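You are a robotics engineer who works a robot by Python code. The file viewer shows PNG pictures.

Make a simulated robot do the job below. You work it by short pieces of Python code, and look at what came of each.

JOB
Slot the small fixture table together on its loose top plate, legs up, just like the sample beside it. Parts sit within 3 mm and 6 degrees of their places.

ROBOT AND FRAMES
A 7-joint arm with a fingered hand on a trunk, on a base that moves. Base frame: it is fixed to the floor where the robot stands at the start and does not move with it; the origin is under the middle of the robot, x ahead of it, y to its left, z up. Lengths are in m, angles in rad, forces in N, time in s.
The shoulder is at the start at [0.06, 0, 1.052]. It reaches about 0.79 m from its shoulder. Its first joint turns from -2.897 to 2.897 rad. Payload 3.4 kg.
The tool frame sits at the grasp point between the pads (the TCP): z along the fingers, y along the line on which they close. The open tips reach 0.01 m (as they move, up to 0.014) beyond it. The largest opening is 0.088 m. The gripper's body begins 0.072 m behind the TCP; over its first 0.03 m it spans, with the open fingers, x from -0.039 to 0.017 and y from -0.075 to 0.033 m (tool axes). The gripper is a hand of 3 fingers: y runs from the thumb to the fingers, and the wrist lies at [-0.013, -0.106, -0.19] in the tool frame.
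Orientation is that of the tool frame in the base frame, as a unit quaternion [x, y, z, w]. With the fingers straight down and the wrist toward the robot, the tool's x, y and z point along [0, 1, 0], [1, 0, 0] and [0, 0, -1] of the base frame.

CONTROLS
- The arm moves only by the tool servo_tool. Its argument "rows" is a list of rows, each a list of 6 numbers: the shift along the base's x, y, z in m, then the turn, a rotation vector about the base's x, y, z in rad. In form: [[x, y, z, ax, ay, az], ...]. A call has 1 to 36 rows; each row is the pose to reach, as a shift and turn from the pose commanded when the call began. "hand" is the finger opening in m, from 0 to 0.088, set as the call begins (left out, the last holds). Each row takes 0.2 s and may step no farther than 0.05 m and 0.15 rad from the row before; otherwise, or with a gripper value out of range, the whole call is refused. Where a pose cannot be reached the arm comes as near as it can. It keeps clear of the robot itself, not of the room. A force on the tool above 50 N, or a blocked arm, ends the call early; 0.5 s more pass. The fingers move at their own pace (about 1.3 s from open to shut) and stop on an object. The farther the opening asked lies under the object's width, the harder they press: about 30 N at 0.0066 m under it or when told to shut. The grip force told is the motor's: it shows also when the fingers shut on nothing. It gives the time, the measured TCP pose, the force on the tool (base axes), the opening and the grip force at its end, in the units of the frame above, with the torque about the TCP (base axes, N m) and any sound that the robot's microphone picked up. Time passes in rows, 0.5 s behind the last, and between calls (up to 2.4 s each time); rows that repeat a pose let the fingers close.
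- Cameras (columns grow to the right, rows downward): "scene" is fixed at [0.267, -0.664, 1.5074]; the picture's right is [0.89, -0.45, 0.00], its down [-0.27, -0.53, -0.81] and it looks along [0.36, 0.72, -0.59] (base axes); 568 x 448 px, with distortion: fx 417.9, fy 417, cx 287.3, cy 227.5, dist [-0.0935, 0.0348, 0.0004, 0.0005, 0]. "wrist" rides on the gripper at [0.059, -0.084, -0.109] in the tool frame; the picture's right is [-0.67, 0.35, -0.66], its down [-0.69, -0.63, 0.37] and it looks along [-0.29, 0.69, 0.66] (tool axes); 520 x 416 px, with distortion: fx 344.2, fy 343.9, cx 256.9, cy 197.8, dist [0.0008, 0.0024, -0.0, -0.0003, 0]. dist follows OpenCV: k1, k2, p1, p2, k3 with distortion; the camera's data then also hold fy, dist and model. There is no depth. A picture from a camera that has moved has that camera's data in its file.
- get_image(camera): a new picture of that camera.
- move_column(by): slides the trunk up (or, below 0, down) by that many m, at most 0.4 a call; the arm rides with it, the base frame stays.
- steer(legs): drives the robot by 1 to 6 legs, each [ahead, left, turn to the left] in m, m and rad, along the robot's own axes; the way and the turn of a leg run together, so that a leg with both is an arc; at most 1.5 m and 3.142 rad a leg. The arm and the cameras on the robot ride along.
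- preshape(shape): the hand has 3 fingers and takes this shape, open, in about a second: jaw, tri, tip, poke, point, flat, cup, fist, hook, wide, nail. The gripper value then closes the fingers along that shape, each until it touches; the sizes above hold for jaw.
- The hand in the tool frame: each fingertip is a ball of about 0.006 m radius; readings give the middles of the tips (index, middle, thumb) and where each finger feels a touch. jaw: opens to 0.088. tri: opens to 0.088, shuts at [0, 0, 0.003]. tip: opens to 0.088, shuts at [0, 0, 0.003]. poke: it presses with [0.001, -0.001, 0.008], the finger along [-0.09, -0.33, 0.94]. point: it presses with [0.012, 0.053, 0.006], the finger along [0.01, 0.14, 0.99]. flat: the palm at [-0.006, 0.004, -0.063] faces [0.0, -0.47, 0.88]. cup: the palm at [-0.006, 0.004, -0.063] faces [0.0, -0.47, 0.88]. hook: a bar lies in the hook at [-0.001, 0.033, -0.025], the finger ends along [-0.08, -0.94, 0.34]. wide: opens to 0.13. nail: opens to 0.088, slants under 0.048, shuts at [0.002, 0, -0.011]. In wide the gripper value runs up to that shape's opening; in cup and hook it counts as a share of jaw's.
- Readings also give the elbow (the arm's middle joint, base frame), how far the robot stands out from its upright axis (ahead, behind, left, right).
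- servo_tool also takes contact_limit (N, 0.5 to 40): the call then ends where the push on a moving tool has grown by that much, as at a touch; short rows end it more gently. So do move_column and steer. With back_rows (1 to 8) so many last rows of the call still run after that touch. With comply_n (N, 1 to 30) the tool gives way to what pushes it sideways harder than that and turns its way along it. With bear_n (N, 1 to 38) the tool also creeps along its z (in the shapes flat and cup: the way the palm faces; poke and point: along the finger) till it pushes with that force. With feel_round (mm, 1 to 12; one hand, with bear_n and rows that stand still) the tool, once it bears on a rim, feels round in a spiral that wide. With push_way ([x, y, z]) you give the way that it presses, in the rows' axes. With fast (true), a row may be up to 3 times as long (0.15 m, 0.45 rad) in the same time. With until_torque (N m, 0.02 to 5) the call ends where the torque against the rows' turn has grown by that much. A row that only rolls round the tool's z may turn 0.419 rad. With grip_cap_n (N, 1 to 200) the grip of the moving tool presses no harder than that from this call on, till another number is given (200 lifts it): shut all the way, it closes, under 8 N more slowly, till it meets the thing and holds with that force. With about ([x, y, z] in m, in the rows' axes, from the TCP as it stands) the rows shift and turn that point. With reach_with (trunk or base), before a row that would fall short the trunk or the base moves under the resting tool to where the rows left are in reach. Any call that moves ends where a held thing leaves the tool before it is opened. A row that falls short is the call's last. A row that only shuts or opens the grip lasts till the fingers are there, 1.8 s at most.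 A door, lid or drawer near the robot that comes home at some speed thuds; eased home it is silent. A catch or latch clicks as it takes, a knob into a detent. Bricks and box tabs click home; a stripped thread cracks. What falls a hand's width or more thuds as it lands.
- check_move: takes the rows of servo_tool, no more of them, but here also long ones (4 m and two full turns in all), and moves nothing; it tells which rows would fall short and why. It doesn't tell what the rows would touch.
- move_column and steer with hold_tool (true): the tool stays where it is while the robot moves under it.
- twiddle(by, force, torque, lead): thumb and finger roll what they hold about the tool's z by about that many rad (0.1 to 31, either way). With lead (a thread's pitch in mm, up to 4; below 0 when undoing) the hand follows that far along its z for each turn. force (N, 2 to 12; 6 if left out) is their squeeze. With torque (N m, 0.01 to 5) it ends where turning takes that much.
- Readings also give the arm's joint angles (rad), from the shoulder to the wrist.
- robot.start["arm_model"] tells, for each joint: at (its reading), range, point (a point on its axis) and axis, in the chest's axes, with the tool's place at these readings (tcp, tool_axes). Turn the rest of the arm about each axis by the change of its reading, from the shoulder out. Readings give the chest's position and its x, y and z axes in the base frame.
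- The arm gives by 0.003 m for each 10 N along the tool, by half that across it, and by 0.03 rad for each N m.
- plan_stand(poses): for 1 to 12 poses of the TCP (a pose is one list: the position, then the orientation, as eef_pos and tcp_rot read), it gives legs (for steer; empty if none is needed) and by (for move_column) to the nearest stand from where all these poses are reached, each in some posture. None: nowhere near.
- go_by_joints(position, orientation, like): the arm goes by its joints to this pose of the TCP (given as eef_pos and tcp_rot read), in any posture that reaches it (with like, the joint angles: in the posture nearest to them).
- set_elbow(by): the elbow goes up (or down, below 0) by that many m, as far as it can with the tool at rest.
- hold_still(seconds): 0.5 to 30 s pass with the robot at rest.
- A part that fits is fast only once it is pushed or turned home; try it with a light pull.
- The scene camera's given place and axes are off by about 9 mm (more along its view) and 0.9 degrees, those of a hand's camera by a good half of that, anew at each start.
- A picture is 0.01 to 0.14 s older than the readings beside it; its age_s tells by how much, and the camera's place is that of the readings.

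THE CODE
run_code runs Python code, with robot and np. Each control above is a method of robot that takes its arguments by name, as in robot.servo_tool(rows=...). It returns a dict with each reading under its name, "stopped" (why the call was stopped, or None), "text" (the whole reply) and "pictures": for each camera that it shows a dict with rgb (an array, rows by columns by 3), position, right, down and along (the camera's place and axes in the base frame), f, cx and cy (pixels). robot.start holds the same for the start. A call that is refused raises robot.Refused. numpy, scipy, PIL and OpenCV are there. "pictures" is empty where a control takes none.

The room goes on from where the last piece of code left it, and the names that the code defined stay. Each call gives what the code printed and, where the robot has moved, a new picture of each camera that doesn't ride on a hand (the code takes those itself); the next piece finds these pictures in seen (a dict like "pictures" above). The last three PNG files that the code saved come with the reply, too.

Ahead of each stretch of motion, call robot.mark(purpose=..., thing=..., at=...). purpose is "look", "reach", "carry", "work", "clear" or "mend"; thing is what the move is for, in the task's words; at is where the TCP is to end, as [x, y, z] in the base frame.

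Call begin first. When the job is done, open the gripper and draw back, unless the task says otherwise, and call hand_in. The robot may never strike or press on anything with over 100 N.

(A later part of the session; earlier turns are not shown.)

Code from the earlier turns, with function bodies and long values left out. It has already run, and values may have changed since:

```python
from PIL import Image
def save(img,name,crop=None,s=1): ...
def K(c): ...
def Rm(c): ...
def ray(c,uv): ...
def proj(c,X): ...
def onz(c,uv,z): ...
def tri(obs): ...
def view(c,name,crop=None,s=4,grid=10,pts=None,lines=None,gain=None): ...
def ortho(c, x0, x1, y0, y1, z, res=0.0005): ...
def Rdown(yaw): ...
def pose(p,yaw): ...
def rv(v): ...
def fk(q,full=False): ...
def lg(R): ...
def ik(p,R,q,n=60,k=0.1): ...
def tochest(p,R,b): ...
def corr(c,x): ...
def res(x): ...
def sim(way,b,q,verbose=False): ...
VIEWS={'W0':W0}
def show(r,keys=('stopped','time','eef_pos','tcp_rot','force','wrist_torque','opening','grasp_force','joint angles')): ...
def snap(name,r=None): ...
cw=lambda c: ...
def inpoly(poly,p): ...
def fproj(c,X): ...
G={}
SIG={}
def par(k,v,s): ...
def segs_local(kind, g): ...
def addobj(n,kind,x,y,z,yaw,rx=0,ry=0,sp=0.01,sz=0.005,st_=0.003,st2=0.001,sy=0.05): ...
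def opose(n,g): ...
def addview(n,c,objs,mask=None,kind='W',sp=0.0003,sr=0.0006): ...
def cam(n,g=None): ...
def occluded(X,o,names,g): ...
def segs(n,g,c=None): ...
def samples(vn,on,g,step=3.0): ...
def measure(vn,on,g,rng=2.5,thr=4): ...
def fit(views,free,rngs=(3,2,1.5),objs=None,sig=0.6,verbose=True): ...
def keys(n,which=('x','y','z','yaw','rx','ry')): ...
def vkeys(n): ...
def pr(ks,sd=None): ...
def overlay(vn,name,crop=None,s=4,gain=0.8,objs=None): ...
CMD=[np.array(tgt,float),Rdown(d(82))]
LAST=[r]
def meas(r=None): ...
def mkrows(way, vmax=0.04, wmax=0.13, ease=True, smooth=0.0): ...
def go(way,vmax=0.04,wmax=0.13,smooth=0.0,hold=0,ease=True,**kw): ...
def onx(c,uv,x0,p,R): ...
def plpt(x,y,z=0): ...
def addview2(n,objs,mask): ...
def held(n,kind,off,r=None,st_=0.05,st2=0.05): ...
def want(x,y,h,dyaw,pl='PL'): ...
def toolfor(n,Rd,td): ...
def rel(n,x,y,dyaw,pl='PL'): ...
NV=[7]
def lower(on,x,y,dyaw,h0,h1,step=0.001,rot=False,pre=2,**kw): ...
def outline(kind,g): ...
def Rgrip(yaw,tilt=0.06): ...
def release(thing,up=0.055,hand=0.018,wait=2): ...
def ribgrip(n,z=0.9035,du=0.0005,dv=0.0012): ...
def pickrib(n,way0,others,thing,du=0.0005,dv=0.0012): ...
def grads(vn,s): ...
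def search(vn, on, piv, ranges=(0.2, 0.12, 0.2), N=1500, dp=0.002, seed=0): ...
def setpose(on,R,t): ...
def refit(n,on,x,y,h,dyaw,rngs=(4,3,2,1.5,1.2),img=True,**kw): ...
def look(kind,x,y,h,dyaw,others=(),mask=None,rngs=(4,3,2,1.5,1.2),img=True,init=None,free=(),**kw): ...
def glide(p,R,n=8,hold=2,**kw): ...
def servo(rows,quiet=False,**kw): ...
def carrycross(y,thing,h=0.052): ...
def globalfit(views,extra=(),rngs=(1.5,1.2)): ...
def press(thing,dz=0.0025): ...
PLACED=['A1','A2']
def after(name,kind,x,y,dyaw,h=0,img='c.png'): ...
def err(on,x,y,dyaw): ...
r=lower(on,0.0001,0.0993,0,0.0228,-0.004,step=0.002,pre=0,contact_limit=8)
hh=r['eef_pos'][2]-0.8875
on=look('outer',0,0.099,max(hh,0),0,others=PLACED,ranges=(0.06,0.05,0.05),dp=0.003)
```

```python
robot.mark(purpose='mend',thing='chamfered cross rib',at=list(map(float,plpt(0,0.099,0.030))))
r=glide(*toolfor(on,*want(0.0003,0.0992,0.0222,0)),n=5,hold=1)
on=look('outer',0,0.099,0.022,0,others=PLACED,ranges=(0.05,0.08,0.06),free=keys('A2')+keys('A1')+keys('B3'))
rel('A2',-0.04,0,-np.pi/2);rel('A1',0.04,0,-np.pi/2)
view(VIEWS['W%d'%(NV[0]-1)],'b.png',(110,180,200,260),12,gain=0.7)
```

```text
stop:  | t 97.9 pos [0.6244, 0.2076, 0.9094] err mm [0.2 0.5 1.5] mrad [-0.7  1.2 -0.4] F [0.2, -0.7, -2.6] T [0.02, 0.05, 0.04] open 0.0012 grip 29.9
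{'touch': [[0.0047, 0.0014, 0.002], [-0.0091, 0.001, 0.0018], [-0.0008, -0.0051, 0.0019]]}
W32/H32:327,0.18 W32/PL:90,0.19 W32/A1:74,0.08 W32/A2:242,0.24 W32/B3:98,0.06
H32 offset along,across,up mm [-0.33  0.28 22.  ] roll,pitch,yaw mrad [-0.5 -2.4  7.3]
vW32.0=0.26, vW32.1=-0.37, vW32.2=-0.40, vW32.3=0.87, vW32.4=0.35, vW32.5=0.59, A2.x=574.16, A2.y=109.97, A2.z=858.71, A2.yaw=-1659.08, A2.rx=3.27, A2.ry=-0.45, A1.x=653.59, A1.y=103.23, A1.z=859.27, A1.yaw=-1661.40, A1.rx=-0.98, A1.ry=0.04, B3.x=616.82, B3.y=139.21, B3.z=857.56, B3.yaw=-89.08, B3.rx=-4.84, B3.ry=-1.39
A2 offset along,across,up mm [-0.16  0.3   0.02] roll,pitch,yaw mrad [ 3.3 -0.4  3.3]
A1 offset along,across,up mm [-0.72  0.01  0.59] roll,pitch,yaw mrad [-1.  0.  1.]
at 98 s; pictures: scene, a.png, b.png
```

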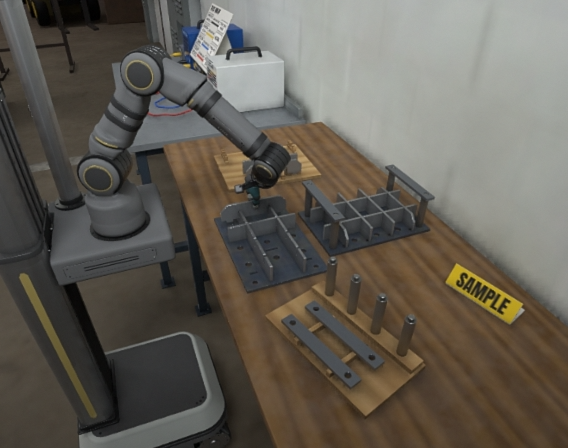

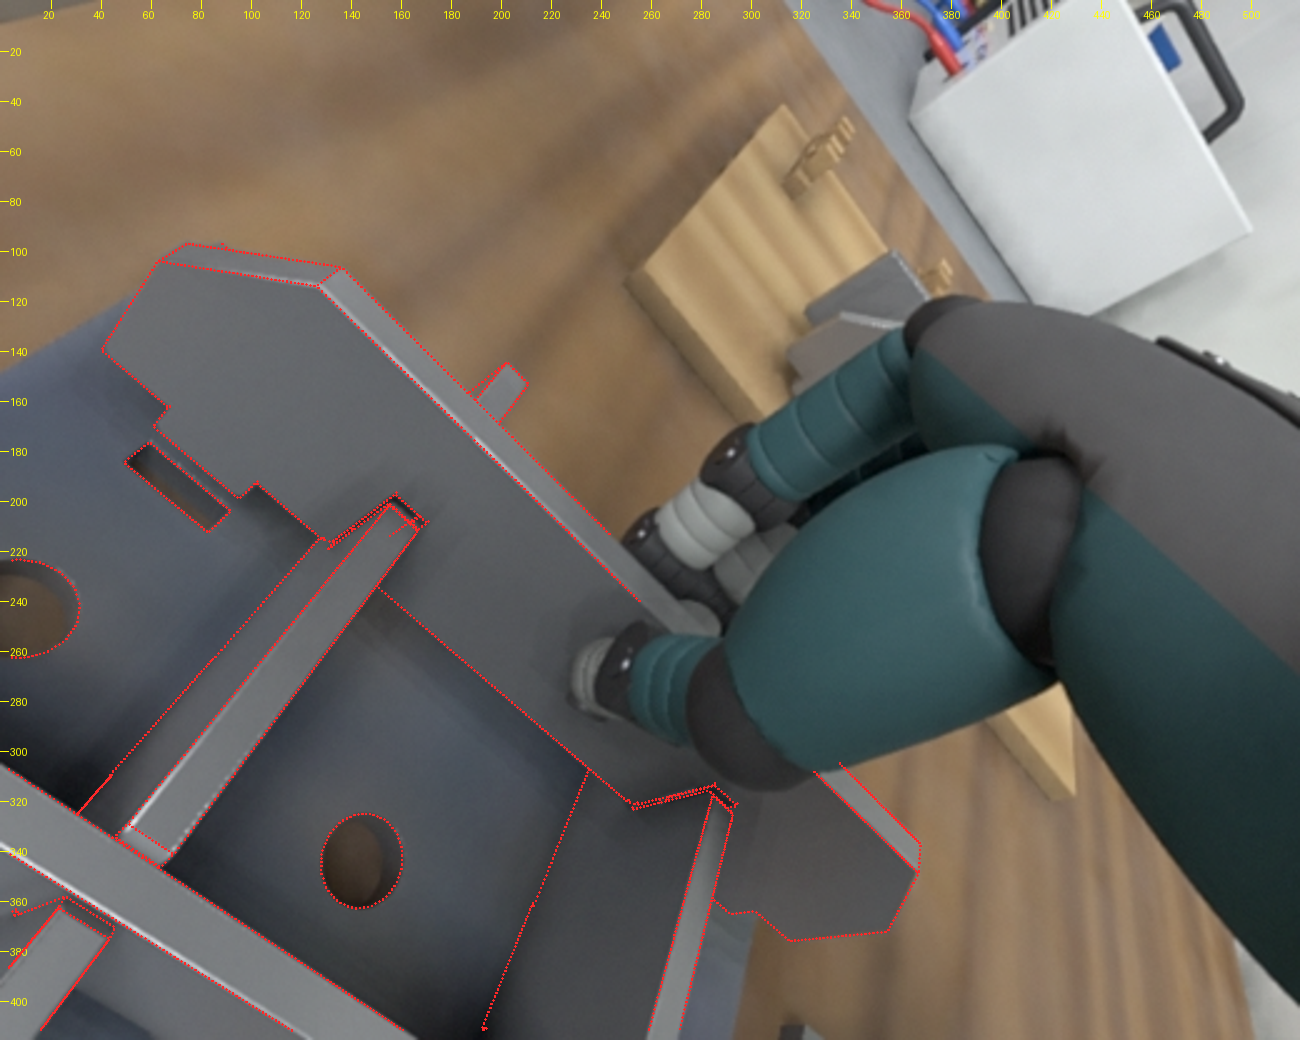

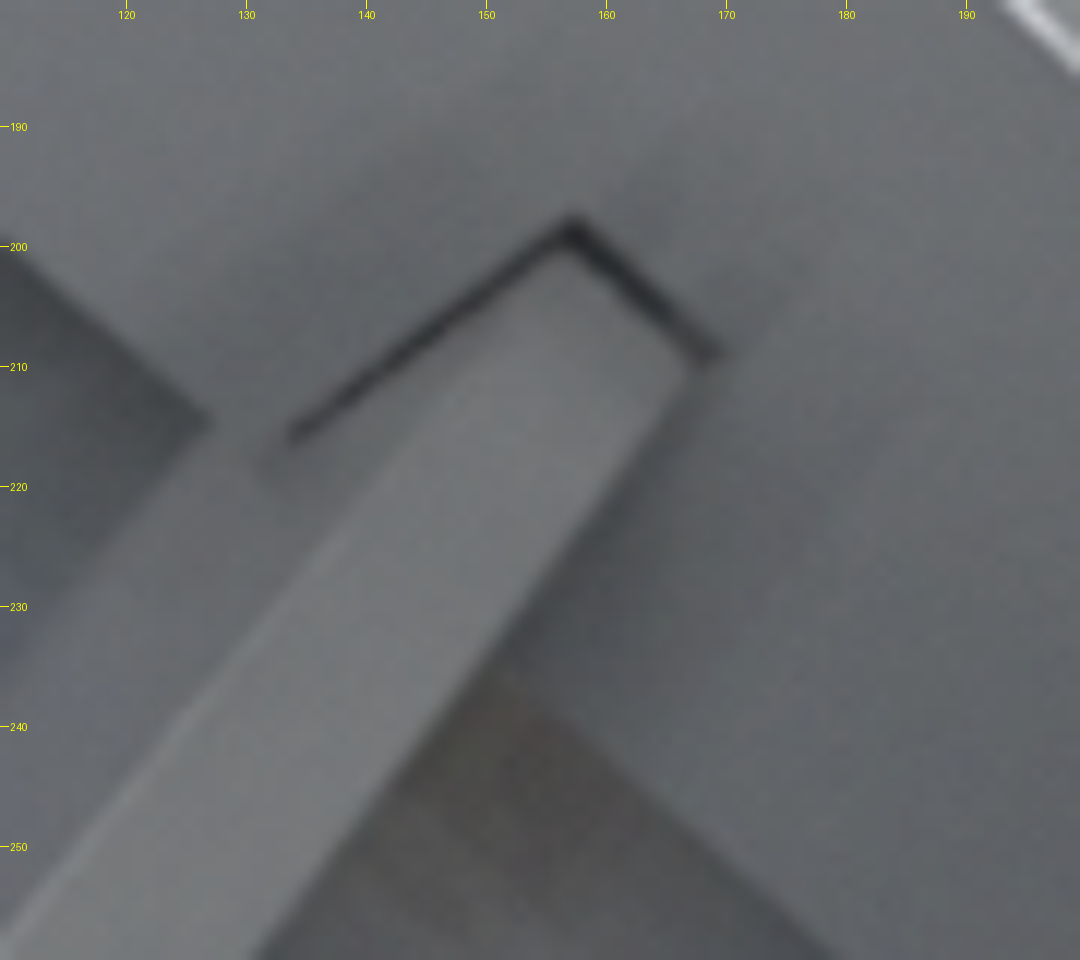

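```python
robot.mark(purpose='carry',thing='chamfered cross rib',at=list(map(float,plpt(0,0.099,0.030))))
rows=[[0.0005,0,0,0,0,0]]+[[0.0005,0,-z/1000,0,0,0] for z in(1,2,3,4,5,7,9,11,13,15,17,19,21,23,25)]
r=servo(rows,contact_limit=8)
hh=r['eef_pos'][2]-0.8875;print('h about',hh)
on=look('outer',0,0.099,max(hh,0),0,others=PLACED,ranges=(0.06,0.08,0.05),dp=0.003)
```

```text
stop: stopped in row 9: the force on the tool changed by as much as was asked; the commanded pose now lies on the row's line, as far along as the tool got | t 100.1 pos [0.6255, 0.2059, 0.9072] err mm [ 0.8 -1.2 -0. ] mrad [-0.6  1.3 -2.4] F [1.3, -3.5, -0.5] T [0.02, 0.08, 0.01] open 0.0012 grip 29.7
{'touch': [[0.0051, -0.0001, 0.0025], [-0.0088, 0.0014, 0.0019], [-0.0008, -0.0052, 0.002]]}
h about 0.01970000000000005
W33/H33:315,0.17 W33/PL:75,0.53 W33/A1:70,0.11 W33/A2:220,0.21 W33/B3:49,0.08
H33 offset along,across,up mm [-1.28 -0.57 20.42] roll,pitch,yaw mrad [-1.3 49.5 -0.2]
vW33.0=-0.42, vW33.1=-0.46, vW33.2=-0.28, vW33.3=1.19, vW33.4=-0.68, vW33.5=-0.18
at 100 s; pictures: scene, a.png
```

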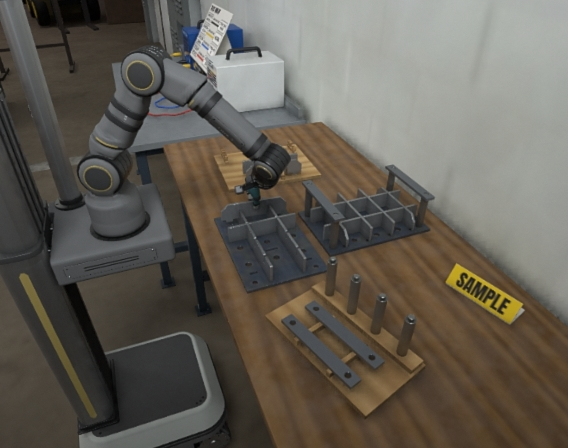

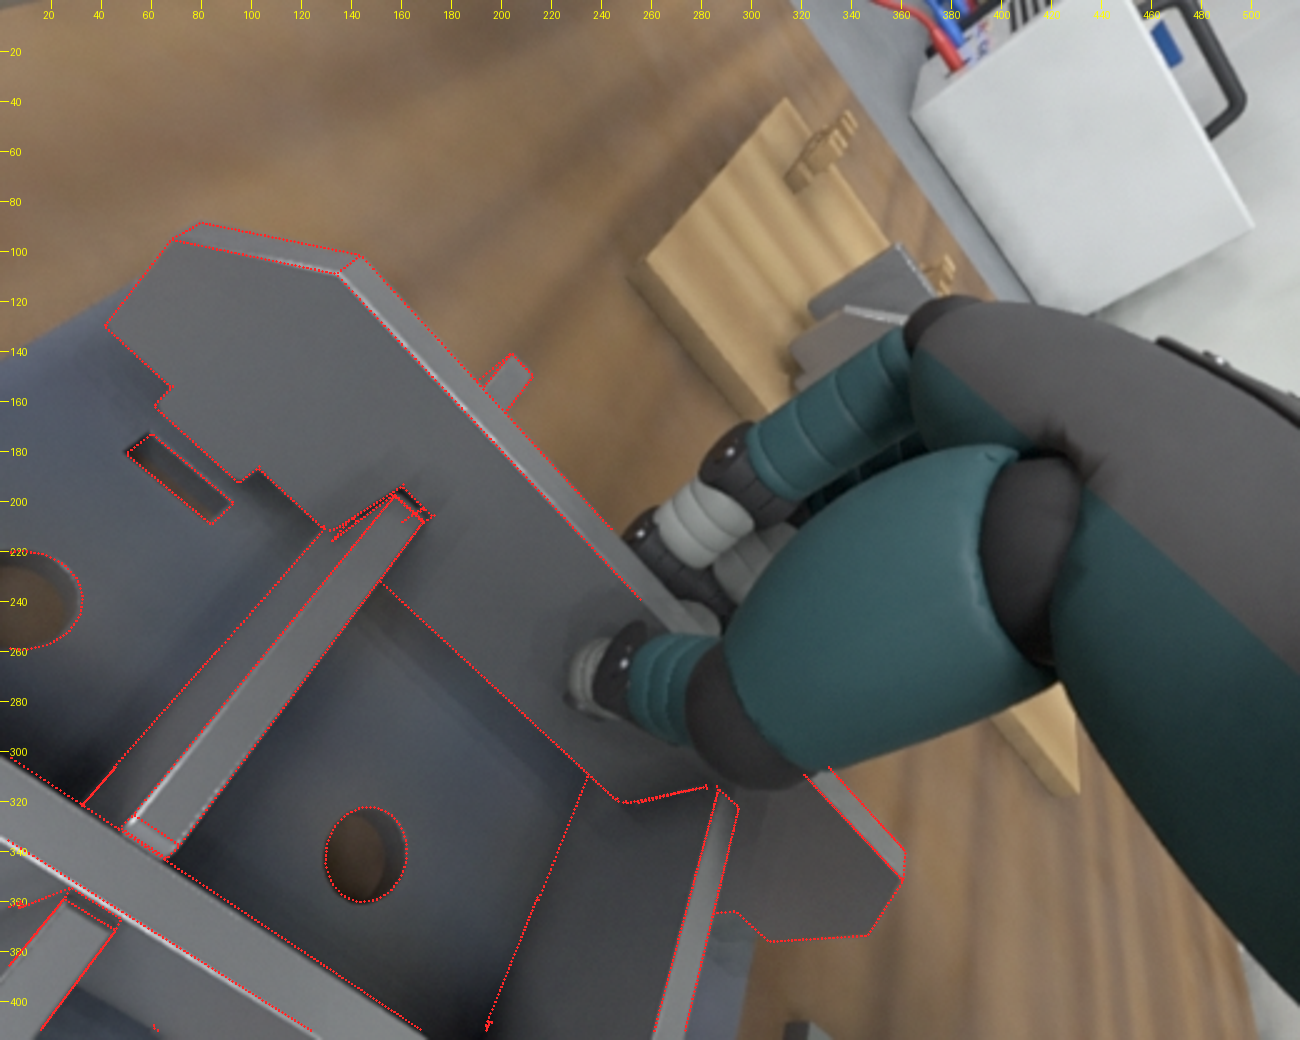

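```python
def tile(vs,crop,s,name,gain=0.6):
    ims=[]
    for v in vs:
        view(VIEWS[v],'t.png',crop,s,gain=gain);ims.append(np.array(Image.open('t.png')))
    Image.fromarray(np.concatenate(ims,1)).save(name)
tile(['W30','W32','W33'],(120,185,180,245),8,'a.png')
tile(['W30','W32','W33'],(240,295,305,345),8,'b.png')
addview('S33',seen['scene'],['PL','A1','A2','B3'],[[(322,255),(342,255),(342,300),(322,300)],[(210,170),(302,170),(302,218),(210,228)]],'S')
g0=dict(G);fit(['S33'],keys('PL',('x','y','yaw')),objs=['PL'],rngs=(2,1.5,1.2));pr(keys('PL'));G.update(g0);pr(keys('PL'))
import os;os.remove('t.png')
```

```text
S33/PL:193,0.24
PL.x=613.19, PL.y=106.05, PL.z=858.69, PL.yaw=-88.92, PL.rx=0.38, PL.ry=0.08
PL.x=613.68, PL.y=106.17, PL.z=858.69, PL.yaw=-91.60, PL.rx=0.38, PL.ry=0.08
at 100 s; pictures: a.png, b.png
```

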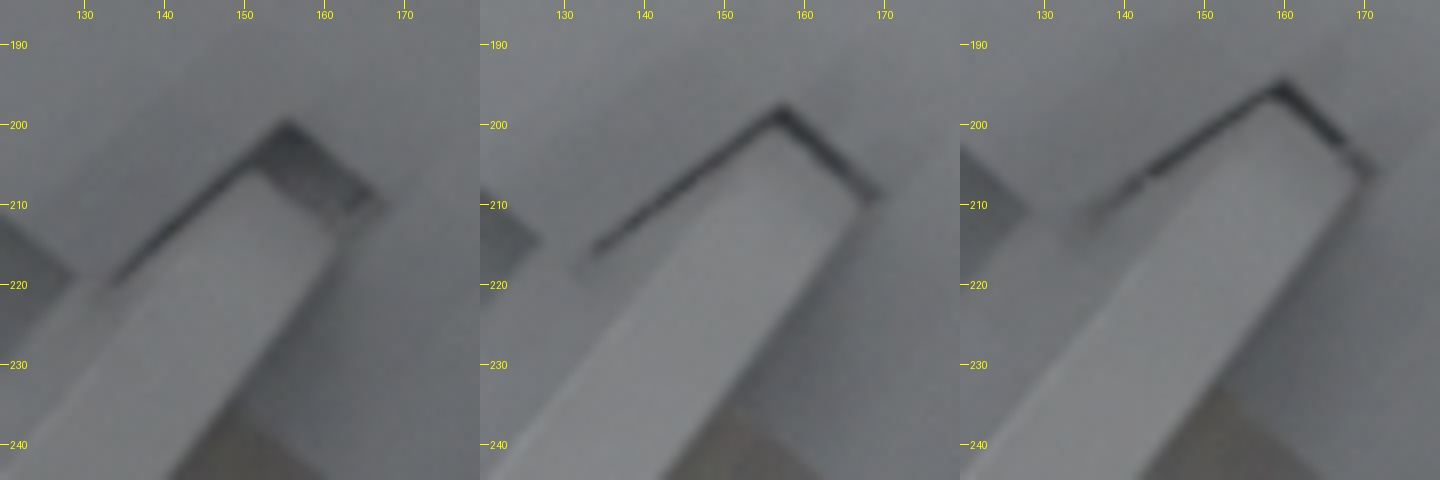

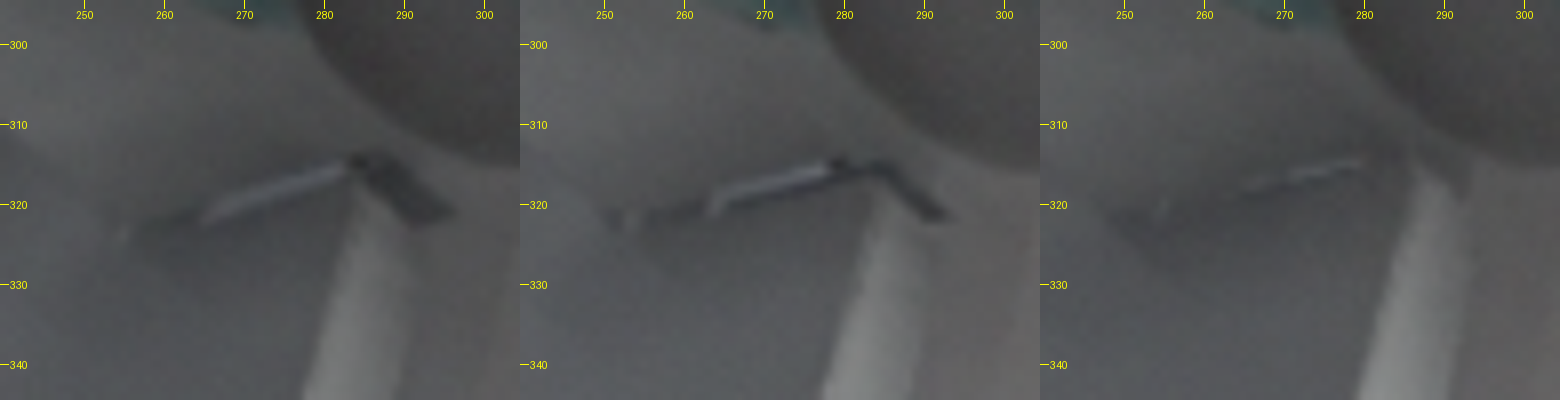

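```python
r=robot.hold_still(seconds=1.0);LAST[0]=r;print(r['text'])
on=look('outer',0,0.099,0.020,0,others=PLACED,ranges=(0.06,0.08,0.05),dp=0.003,free=keys('A2')+keys('A1')+keys('B3'),rngs=(4,3,2,2,1.5,1.5,1.2))
rel('A2',-0.04,0,-np.pi/2);rel('A1',0.04,0,-np.pi/2);rel('B3',0,0.033,0)
```

```text
time: 101.1
eef_pos: [0.6255, 0.206, 0.9073]
tcp_rot: [0.051, 0.998, 0.036, 0.014]
force: [0.5, -6.5, -1.8]
mean force: [1.02, -4.95, -1.47]
wrist_torque: [-0.01, 0.06, 0.04]
opening: 0.0012
grasp_force: 29.8
shape: jaw
fingertips: [[0.0033, 0.0032, 0.0026], [-0.0088, 0.0037, 0.0034], [-0.0008, -0.0091, 0.002]]
touch: [[0.0035, -0.0004, 0.0025], [-0.0086, -0.0007, 0.0024], [0.0002, -0.0061, 0.0011]]
joint angles: [0.368, 0.431, -0.133, 1.885, 0.721, 1.292, -2.438]
elbow: [0.4157, 0.2333, 1.2749]
trunk travel left (down, up): [-0.524, 0.066]
robot x, y, heading: [0.2359, 0.3024, -0.088]
stands out: [0.458, 0.247, 0.255, 0.257]
chest position: [0.2327, 0.303, 1.0521]
chest axes: [[0.9961, -0.0881, 0.0], [0.0881, 0.9961, 0.0005], [-0.0001, -0.0005, 1.0]]
W34/H34:311,0.17 W34/PL:88,0.25 W34/A1:77,0.10 W34/A2:230,0.17 W34/B3:5,0.06
H34 offset along,across,up mm [-0.87 -0.29 20.34] roll,pitch,yaw mrad [-4.9 51.6 -1.2]
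vW34.0=-0.25, vW34.1=-0.50, vW34.2=-0.22, vW34.3=1.41, vW34.4=-0.58, vW34.5=0.39, A2.x=574.24, A2.y=111.45, A2.z=858.32, A2.yaw=-1660.10, A2.rx=-8.34, A2.ry=-2.23, A1.x=653.70, A1.y=102.92, A1.z=859.23, A1.yaw=-1662.16, A1.rx=-1.96, A1.ry=0.07, B3.x=616.79, B3.y=139.94, B3.z=859.71, B3.yaw=-95.09, B3.rx=-15.38, B3.ry=1.01
A2 offset along,across,up mm [-1.65  0.24 -0.36] roll,pitch,yaw mrad [-8.3 -2.2  2.3]
A1 offset along,across,up mm [-0.42  0.15  0.55] roll,pitch,yaw mrad [-2.   0.1  0.2]
B3 offset along,across,up mm [0.   0.91 1.02] roll,pitch,yaw mrad [-15.4   1.   -3.5]
at 101 s; pictures: scene, a.png
```

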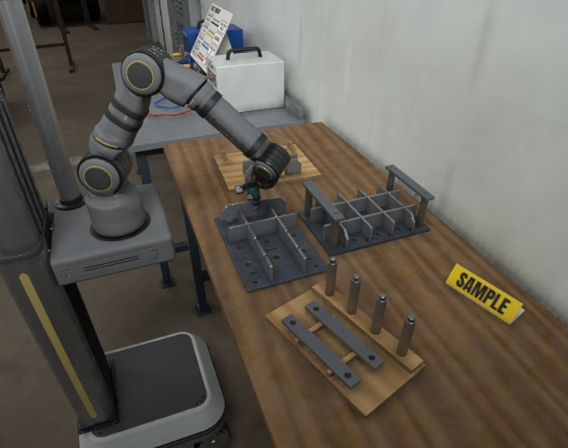

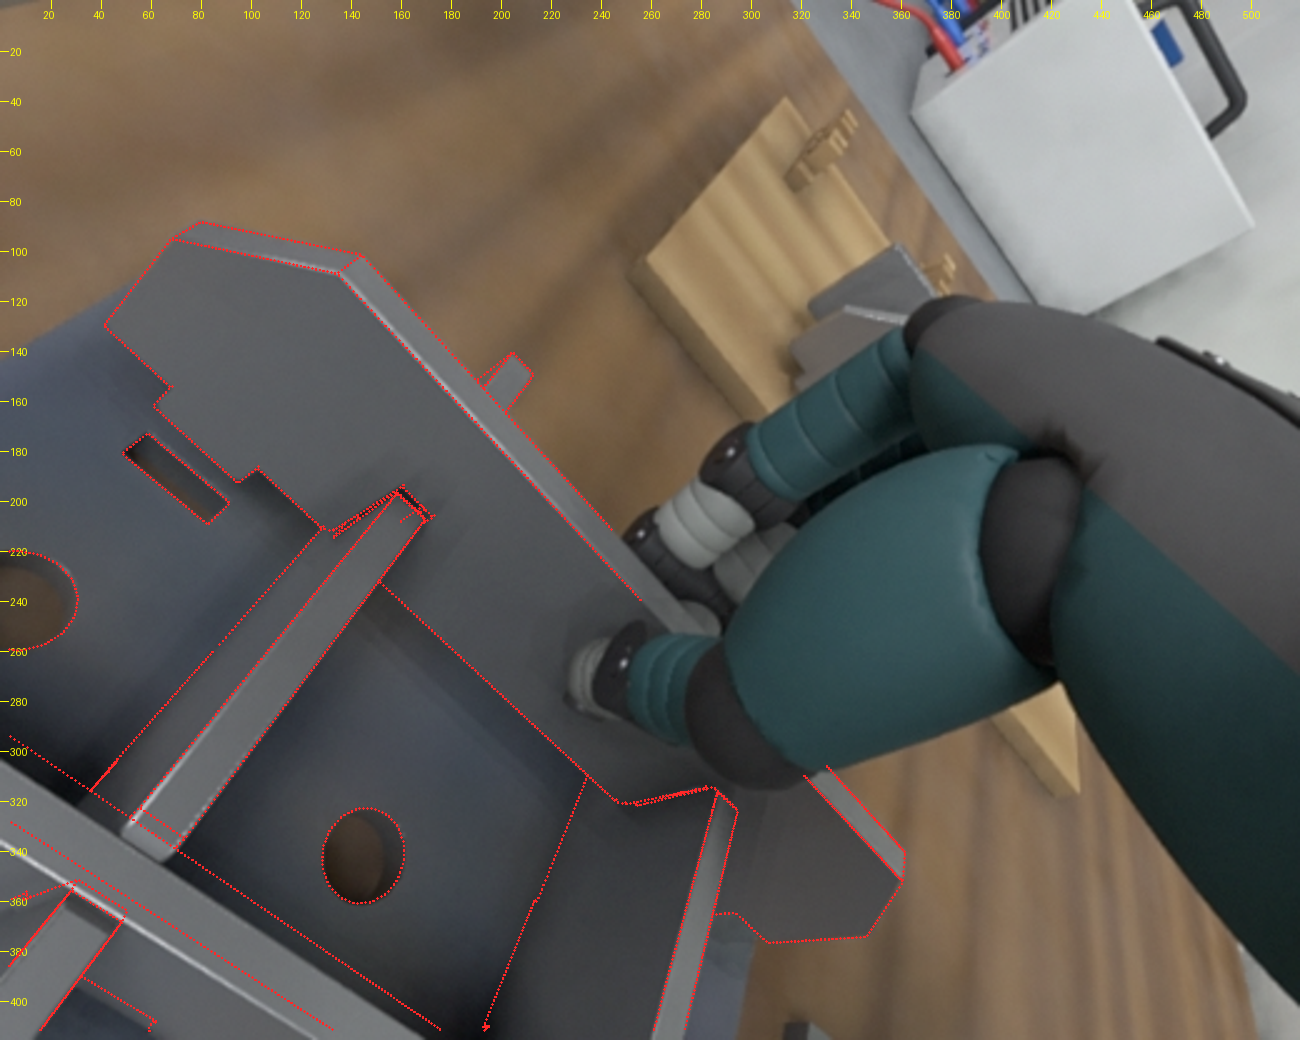

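```python
setpose('A2',*want(-0.0398,0,0.0003,-np.pi/2));setpose('A1',*want(0.0402,0.0003,0.0003,-np.pi/2));setpose('B3',*want(0,0.0332,0.0005,0))
robot.mark(purpose='mend',thing='chamfered cross rib',at=list(map(float,plpt(0,0.099,0.030))))
piv=plpt(0.04,0.099,0.020);ey=opose('PL',G)[0][:,1]
def about(piv,a,sh):
    return list(map(float,np.r_[piv+rv(a)@(CMD[0]-piv)-CMD[0]+sh,a]))
sh=np.array([0.0003,-0.0013,0])
rows=[about(piv,ey*0,sh)]*2+[about(piv,-ey*0.045*f,sh) for f in(0.25,0.5,0.75,1,1,1)]
r=servo(rows)
on=look('outer',0,0.099,0.019,0,others=PLACED,ranges=(0.06,0.08,0.05),dp=0.003)
```

```text
stop:  | t 102.7 pos [0.6241, 0.205, 0.9066] err mm [ 0.3 -0.9  1.1] mrad [ 3.1 -2.1 -0.2] F [3.23, -0.59, 3.24] T [-0.05, 0.08, 0.01] open 0.0012 grip 30.1
{'touch': [[0.004, 0.001, 0.0014], [-0.009, 0.0012, 0.0021], [-0.0008, -0.0045, 0.0015]]}
W35/H35:297,0.17 W35/PL:70,0.71 W35/A1:64,0.12 W35/A2:198,0.26 W35/B3:115,0.17
H35 offset along,across,up mm [-1.3   0.12 19.94] roll,pitch,yaw mrad [ 3.2 61.1 -2.1]
vW35.0=1.20, vW35.1=0.09, vW35.2=-0.04, vW35.3=-1.12, vW35.4=-0.54, vW35.5=0.18
at 103 s; pictures: scene, a.png
```

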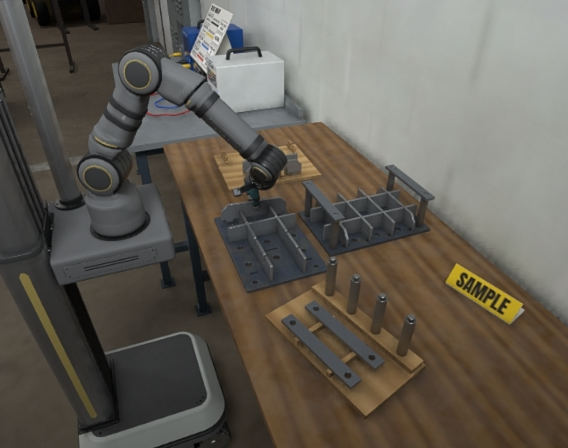

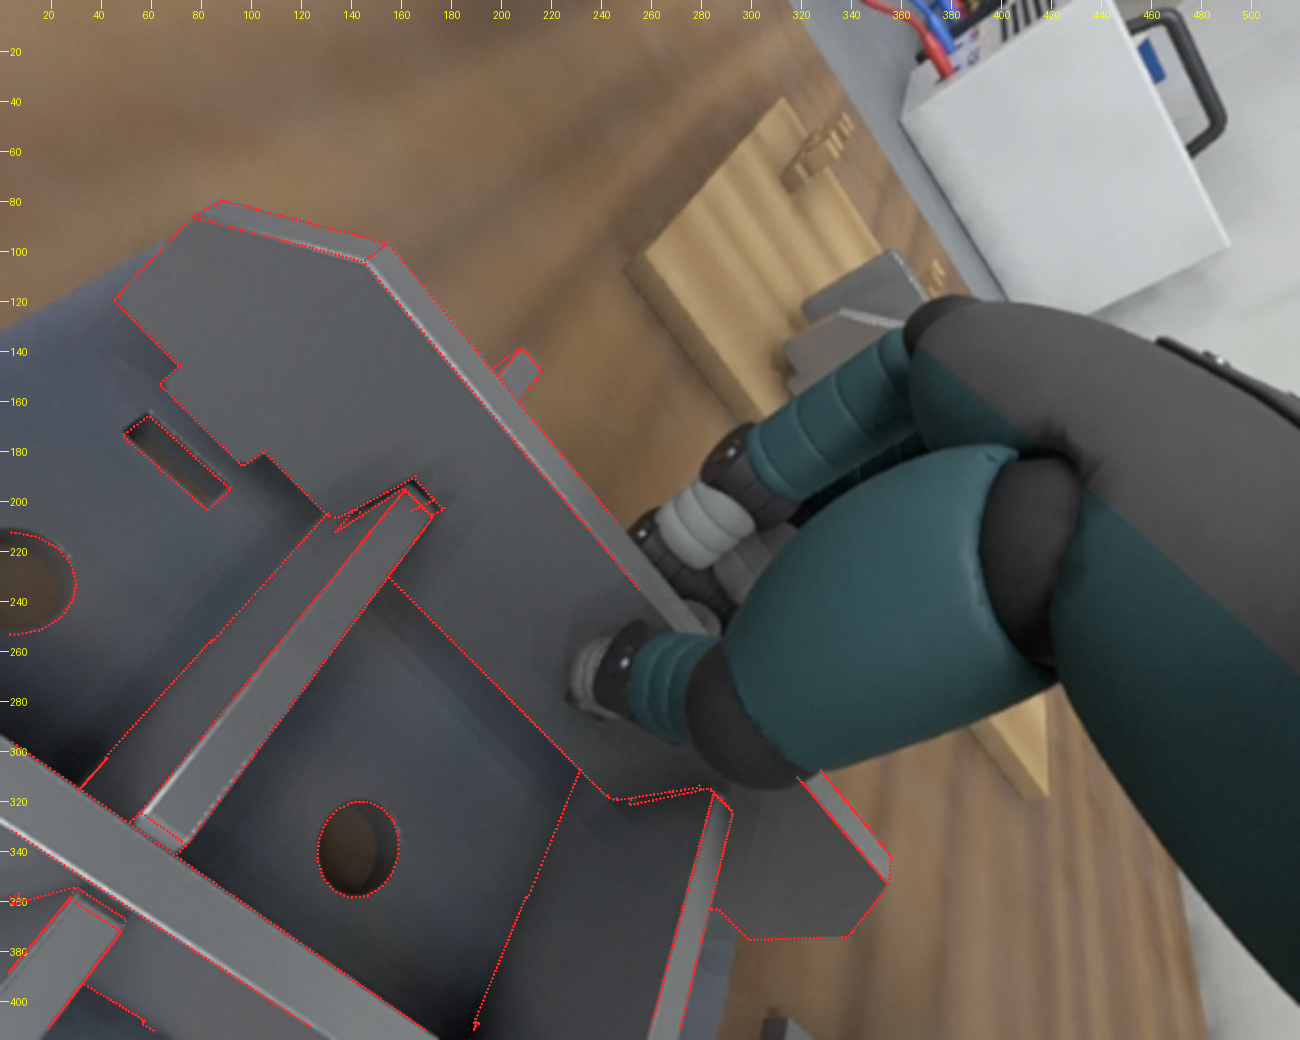

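```python
ex=opose('PL',G)[0][:,0]
rows=[list(map(float,np.r_[ex*x/1000+[0,0,0.0003],0,0,0])) for x in(0.5,1,1.5,2,2,2,2)]
r=servo(rows)
on=look('outer',0,0.099,0.019,0,others=PLACED,ranges=(0.06,0.09,0.05),dp=0.003)
```

```text
stop:  | t 104.2 pos [0.6244, 0.2051, 0.9065] err mm [-1.4 -0.6  0.7] mrad [ 5.2 -0.2 -0. ] F [1.91, -1.3, 1.62] T [-0.03, 0.05, 0.05] open 0.0012 grip 30.2
{'touch': [[0.0049, 0.0014, 0.0022], [-0.0093, 0.001, 0.0025], [-0.0003, -0.0046, 0.0024]]}
W36/H36:300,0.17 W36/PL:48,0.78 W36/A1:65,0.13 W36/A2:187,0.28 W36/B3:114,0.16
H36 offset along,across,up mm [-1.48  0.06 20.19] roll,pitch,yaw mrad [ 4.2 64.6 -0.7]
vW36.0=0.98, vW36.1=-0.06, vW36.2=-0.51, vW36.3=-1.02, vW36.4=-0.68, vW36.5=-0.19
at 104 s; pictures: scene, a.png
```

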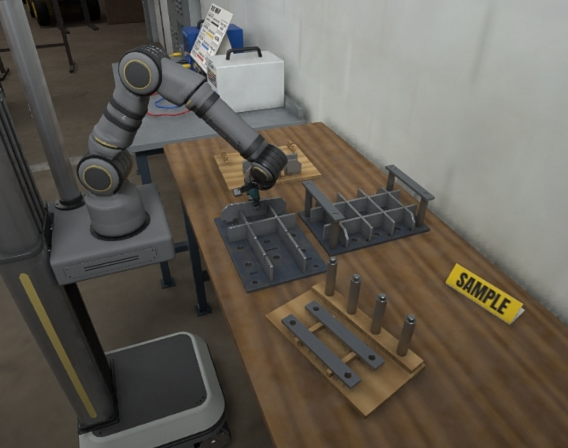

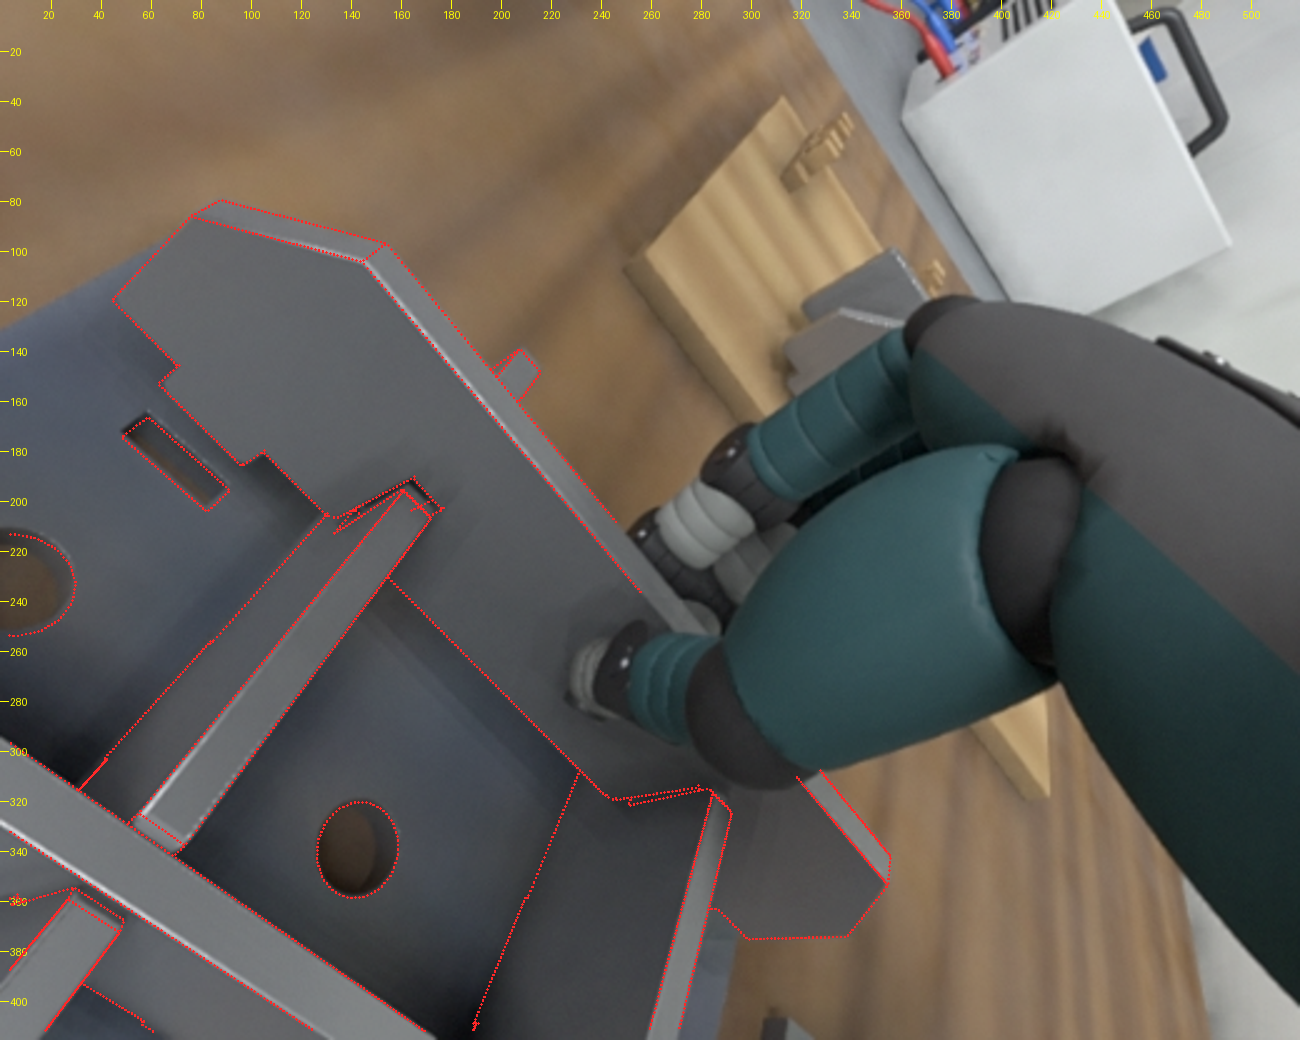

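```python
rows=[list(map(float,np.r_[ex*x/1000,0,0,0])) for x in(0.6,1.2,1.8,1.8,1.8,1.8)]
r=servo(rows)
on=look('outer',0,0.099,0.019,0,others=PLACED,ranges=(0.06,0.09,0.05),dp=0.003)
tile(['W33','W36','W37'],(125,180,185,240),8,'b.png');os.remove('t.png')
```

```text
stop:  | t 105.5 pos [0.6255, 0.2057, 0.9071] err mm [-2.1  0.1  1.3] mrad [ 5.2 -0.2 -0. ] F [-1.5, -0.21, -1.57] T [-0.01, 0.08, 0.04] open 0.0012 grip 30.3
{'touch': [[0.0035, 0.0012, 0.0018], [-0.0091, 0.0003, 0.0023], [-0.0003, -0.005, 0.0023]]}
W37/H37:302,0.17 W37/PL:42,0.91 W37/A1:65,0.12 W37/A2:188,0.26 W37/B3:114,0.12
H37 offset along,across,up mm [-1.56 -0.18 20.31] roll,pitch,yaw mrad [ 6.6 64.3 -6. ]
vW37.0=0.81, vW37.1=-0.51, vW37.2=-0.43, vW37.3=0.18, vW37.4=-0.89, vW37.5=-0.81
at 106 s; pictures: scene, a.png, b.png
```

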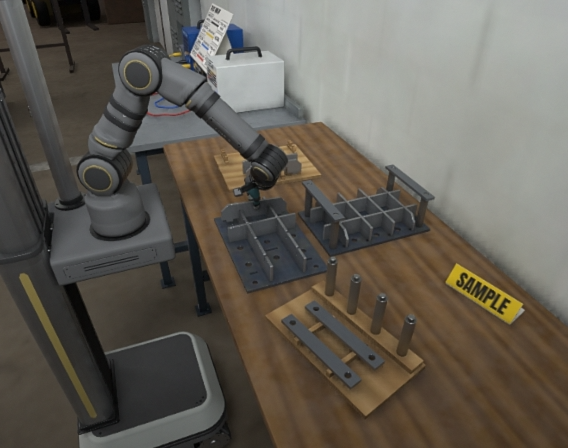

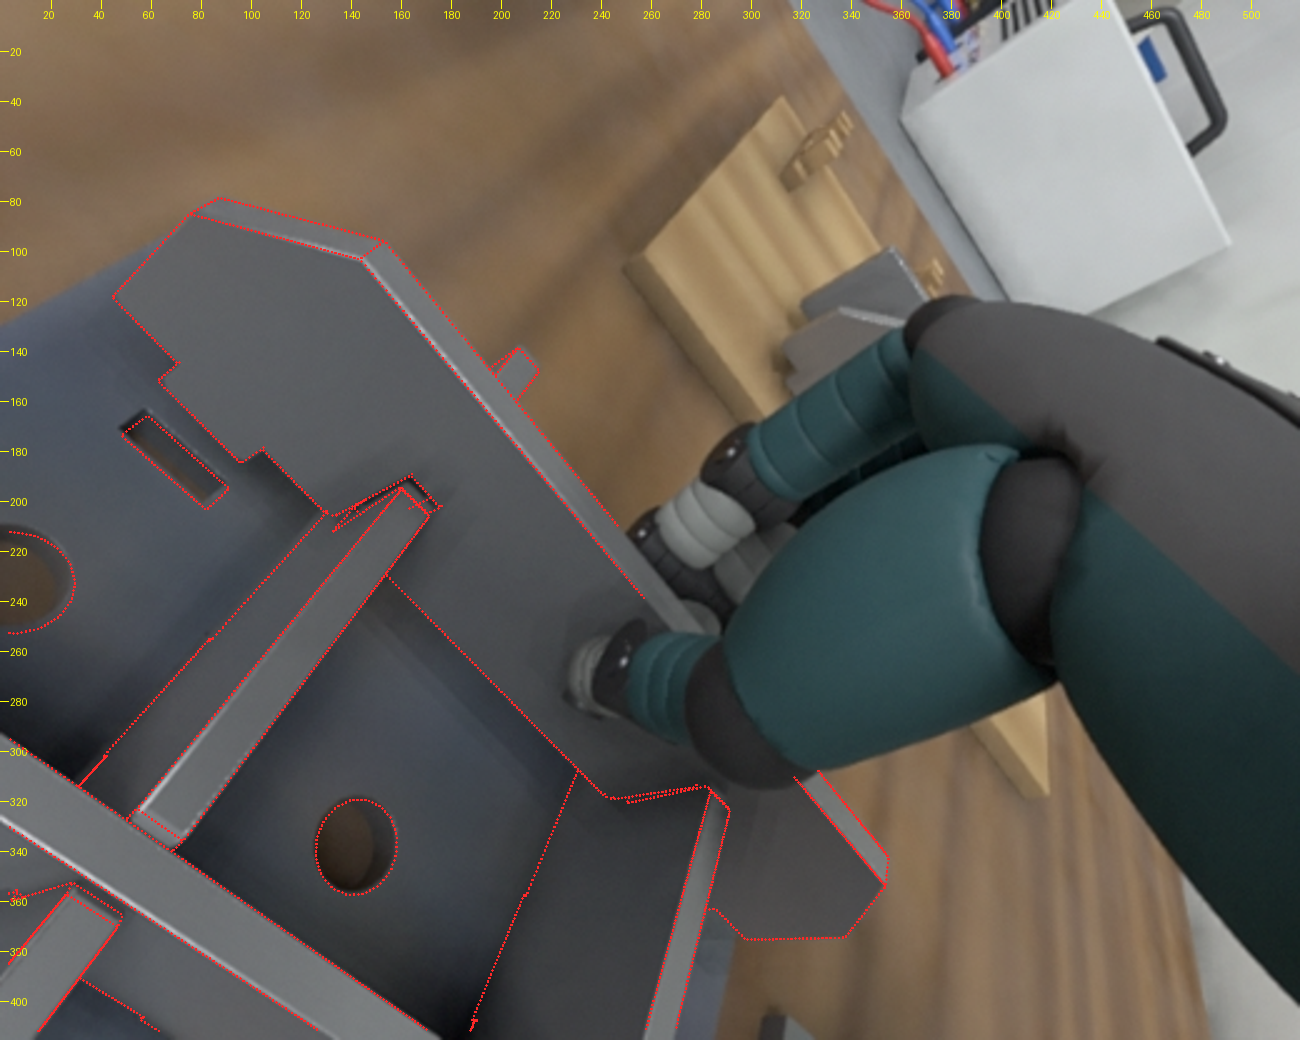

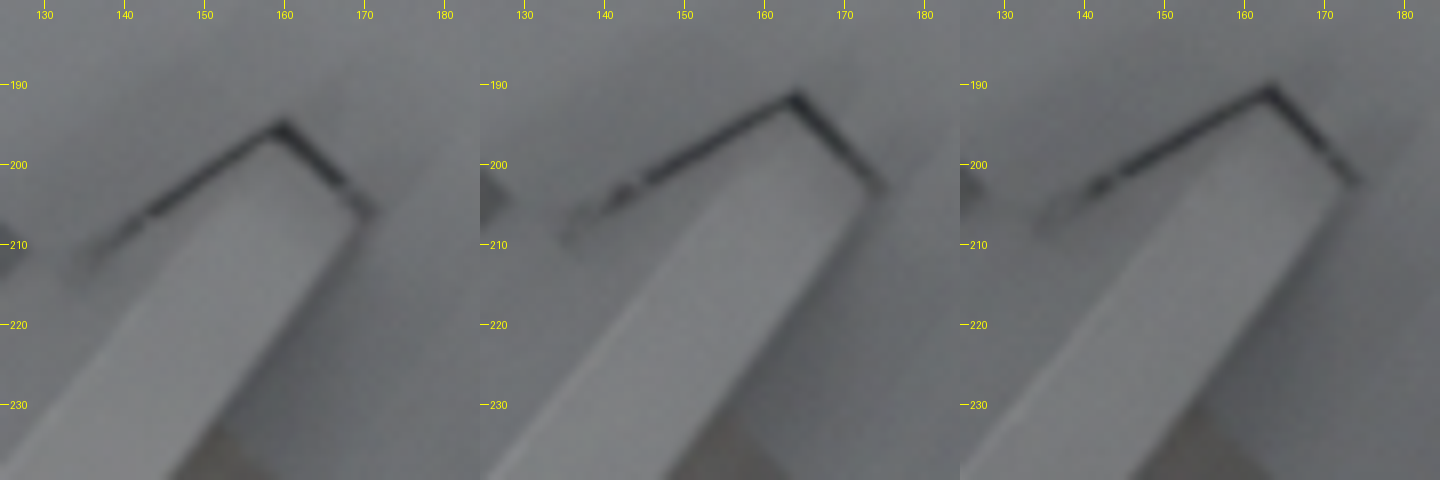

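```python
_sl=segs_local
def segs_local(kind,g):
    A,Bq=_sl(kind,g)
    if kind=='plate':
        f=np.linspace(0,1,11);a=np.concatenate([A[i]+(Bq[i]-A[i])*f[:-1,None] for i in range(4)]);b=np.concatenate([A[i]+(Bq[i]-A[i])*f[1:,None] for i in range(4)])
        return np.r_[a,A[4:]],np.r_[b,Bq[4:]]
    return A,Bq
def nominal():
    setpose('A2',*want(-0.0398,0,0.0003,-np.pi/2));setpose('A1',*want(0.0402,0.0003,0.0003,-np.pi/2));setpose('B3',*want(0,0.0332,0.0005,0))
    for n in('A1','A2','B3'):
        for k,s in zip(('x','y','z','yaw','rx','ry'),(0.0005,0.0005,0.0002,0.003,0.03,0.001)):SIG[n+'.'+k]=(G[n+'.'+k],s)
for i in (27,28,30,32,33,35,37):
    v='W%d'%i;h='H%d'%i;nominal()
    for k in vkeys(v):G[k]=0
    fit([v],vkeys(v),objs=['PL'],rngs=(5,4,3,2,1.5),verbose=False)
    fit([v],keys(h)+keys('A1')+keys('A2')+keys('B3'),rngs=(4,3,2,1.5),verbose=False)
    fit([v],vkeys(v)+keys(h)+keys('A1')+keys('A2')+keys('B3'),rngs=(2,1.5,1.2))
    rel(h,0,0.099,0);rel('A2',-0.04,0,-np.pi/2);rel('A1',0.04,0,-np.pi/2);rel('B3',0,0.033,0)
overlay('W37','a.png',(0,80,380,416),3.5)
```

```text
W27/H27:372,0.20 W27/PL:135,0.15 W27/A1:82,0.15 W27/A2:212,0.22 W27/B3:68,0.18
H27 offset along,across,up mm [-0.64  2.17 52.75] roll,pitch,yaw mrad [  6.6 -26.  -80.9]
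A2 offset along,across,up mm [-0.05  0.54  0.3 ] roll,pitch,yaw mrad [8.6 0.  1.5]
A1 offset along,across,up mm [-0.4   0.15  0.3 ] roll,pitch,yaw mrad [ 0.4 -0.1  0.9]
B3 offset along,across,up mm [-0.    0.29  0.48] roll,pitch,yaw mrad [ 3.1 -0.   0.9]
W28/H28:389,0.19 W28/PL:141,0.17 W28/A1:73,0.09 W28/A2:190,0.35 W28/B3:101,0.15
H28 offset along,across,up mm [ 0.08 -0.81 47.27] roll,pitch,yaw mrad [-2.5 -8.4  7.4]
A2 offset along,across,up mm [-0.14  0.52  0.35] roll,pitch,yaw mrad [10.6  0.1  2.4]
A1 offset along,across,up mm [-0.35  0.12  0.3 ] roll,pitch,yaw mrad [-0.9 -0.   0.7]
B3 offset along,across,up mm [-0.    0.31  0.47] roll,pitch,yaw mrad [ 3.8 -0.1  1.7]
W30/H30:332,0.19 W30/PL:122,0.18 W30/A1:82,0.11 W30/A2:238,0.28 W30/B3:104,0.22
H30 offset along,across,up mm [ 0.09  0.49 23.45] roll,pitch,yaw mrad [-9.  -0.2 -7. ]
A2 offset along,across,up mm [0.04 0.44 0.22] roll,pitch,yaw mrad [ 4.9 -0.2  0.5]
A1 offset along,across,up mm [-0.53  0.17  0.33] roll,pitch,yaw mrad [-2.9  0.   0.1]
B3 offset along,across,up mm [-0.    0.11  0.43] roll,pitch,yaw mrad [ 3.  -0.1  0.8]
W32/H32:327,0.18 W32/PL:128,0.19 W32/A1:75,0.08 W32/A2:245,0.27 W32/B3:108,0.26
H32 offset along,across,up mm [-0.25  0.39 21.73] roll,pitch,yaw mrad [-0.5 -2.2  7.1]
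A2 offset along,across,up mm [-0.16  0.28  0.21] roll,pitch,yaw mrad [ 3.8 -0.3  2.8]
A1 offset along,across,up mm [-0.8   0.11  0.36] roll,pitch,yaw mrad [0.9 0.  0.7]
B3 offset along,across,up mm [0.02 0.17 0.42] roll,pitch,yaw mrad [ 2.8 -0.1  1.3]
W33/H33:314,0.17 W33/PL:124,0.15 W33/A1:73,0.09 W33/A2:244,0.24 W33/B3:113,0.24
H33 offset along,across,up mm [-0.74  0.08 19.71] roll,pitch,yaw mrad [-1.6 49.6 -0.4]
A2 offset along,across,up mm [-0.26  0.21  0.2 ] roll,pitch,yaw mrad [-5.7 -0.3  2.2]
A1 offset along,across,up mm [-0.55  0.21  0.34] roll,pitch,yaw mrad [ 2.2  0.1 -0.1]
B3 offset along,across,up mm [0.01 0.12 0.41] roll,pitch,yaw mrad [ 2.2 -0.1  0.7]
W35/H35:296,0.18 W35/PL:127,0.20 W35/A1:68,0.10 W35/A2:246,0.21 W35/B3:114,0.26
H35 offset along,across,up mm [-0.7   0.02 19.42] roll,pitch,yaw mrad [ 3.7 61.6 -1.6]
A2 offset along,across,up mm [-0.25  0.28  0.2 ] roll,pitch,yaw mrad [-14.2  -0.3   2.3]
A1 offset along,across,up mm [-0.54  0.24  0.34] roll,pitch,yaw mrad [ 0.9  0.1 -0.2]
B3 offset along,across,up mm [0.   0.07 0.4 ] roll,pitch,yaw mrad [ 2.7 -0.1  0.8]
W37/H37:302,0.17 W37/PL:127,0.15 W37/A1:69,0.10 W37/A2:254,0.23 W37/B3:116,0.25
H37 offset along,across,up mm [-0.4  -0.07 19.19] roll,pitch,yaw mrad [ 6.4 64.5 -5.5]
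A2 offset along,across,up mm [-0.35  0.27  0.22] roll,pitch,yaw mrad [-24.   -0.3   2.4]
A1 offset along,across,up mm [-0.53  0.22  0.34] roll,pitch,yaw mrad [ 0.3  0.1 -0.3]
B3 offset along,across,up mm [-0.   0.1  0.4] roll,pitch,yaw mrad [ 1.3 -0.1  0.8]
at 106 s; pictures: a.png
```

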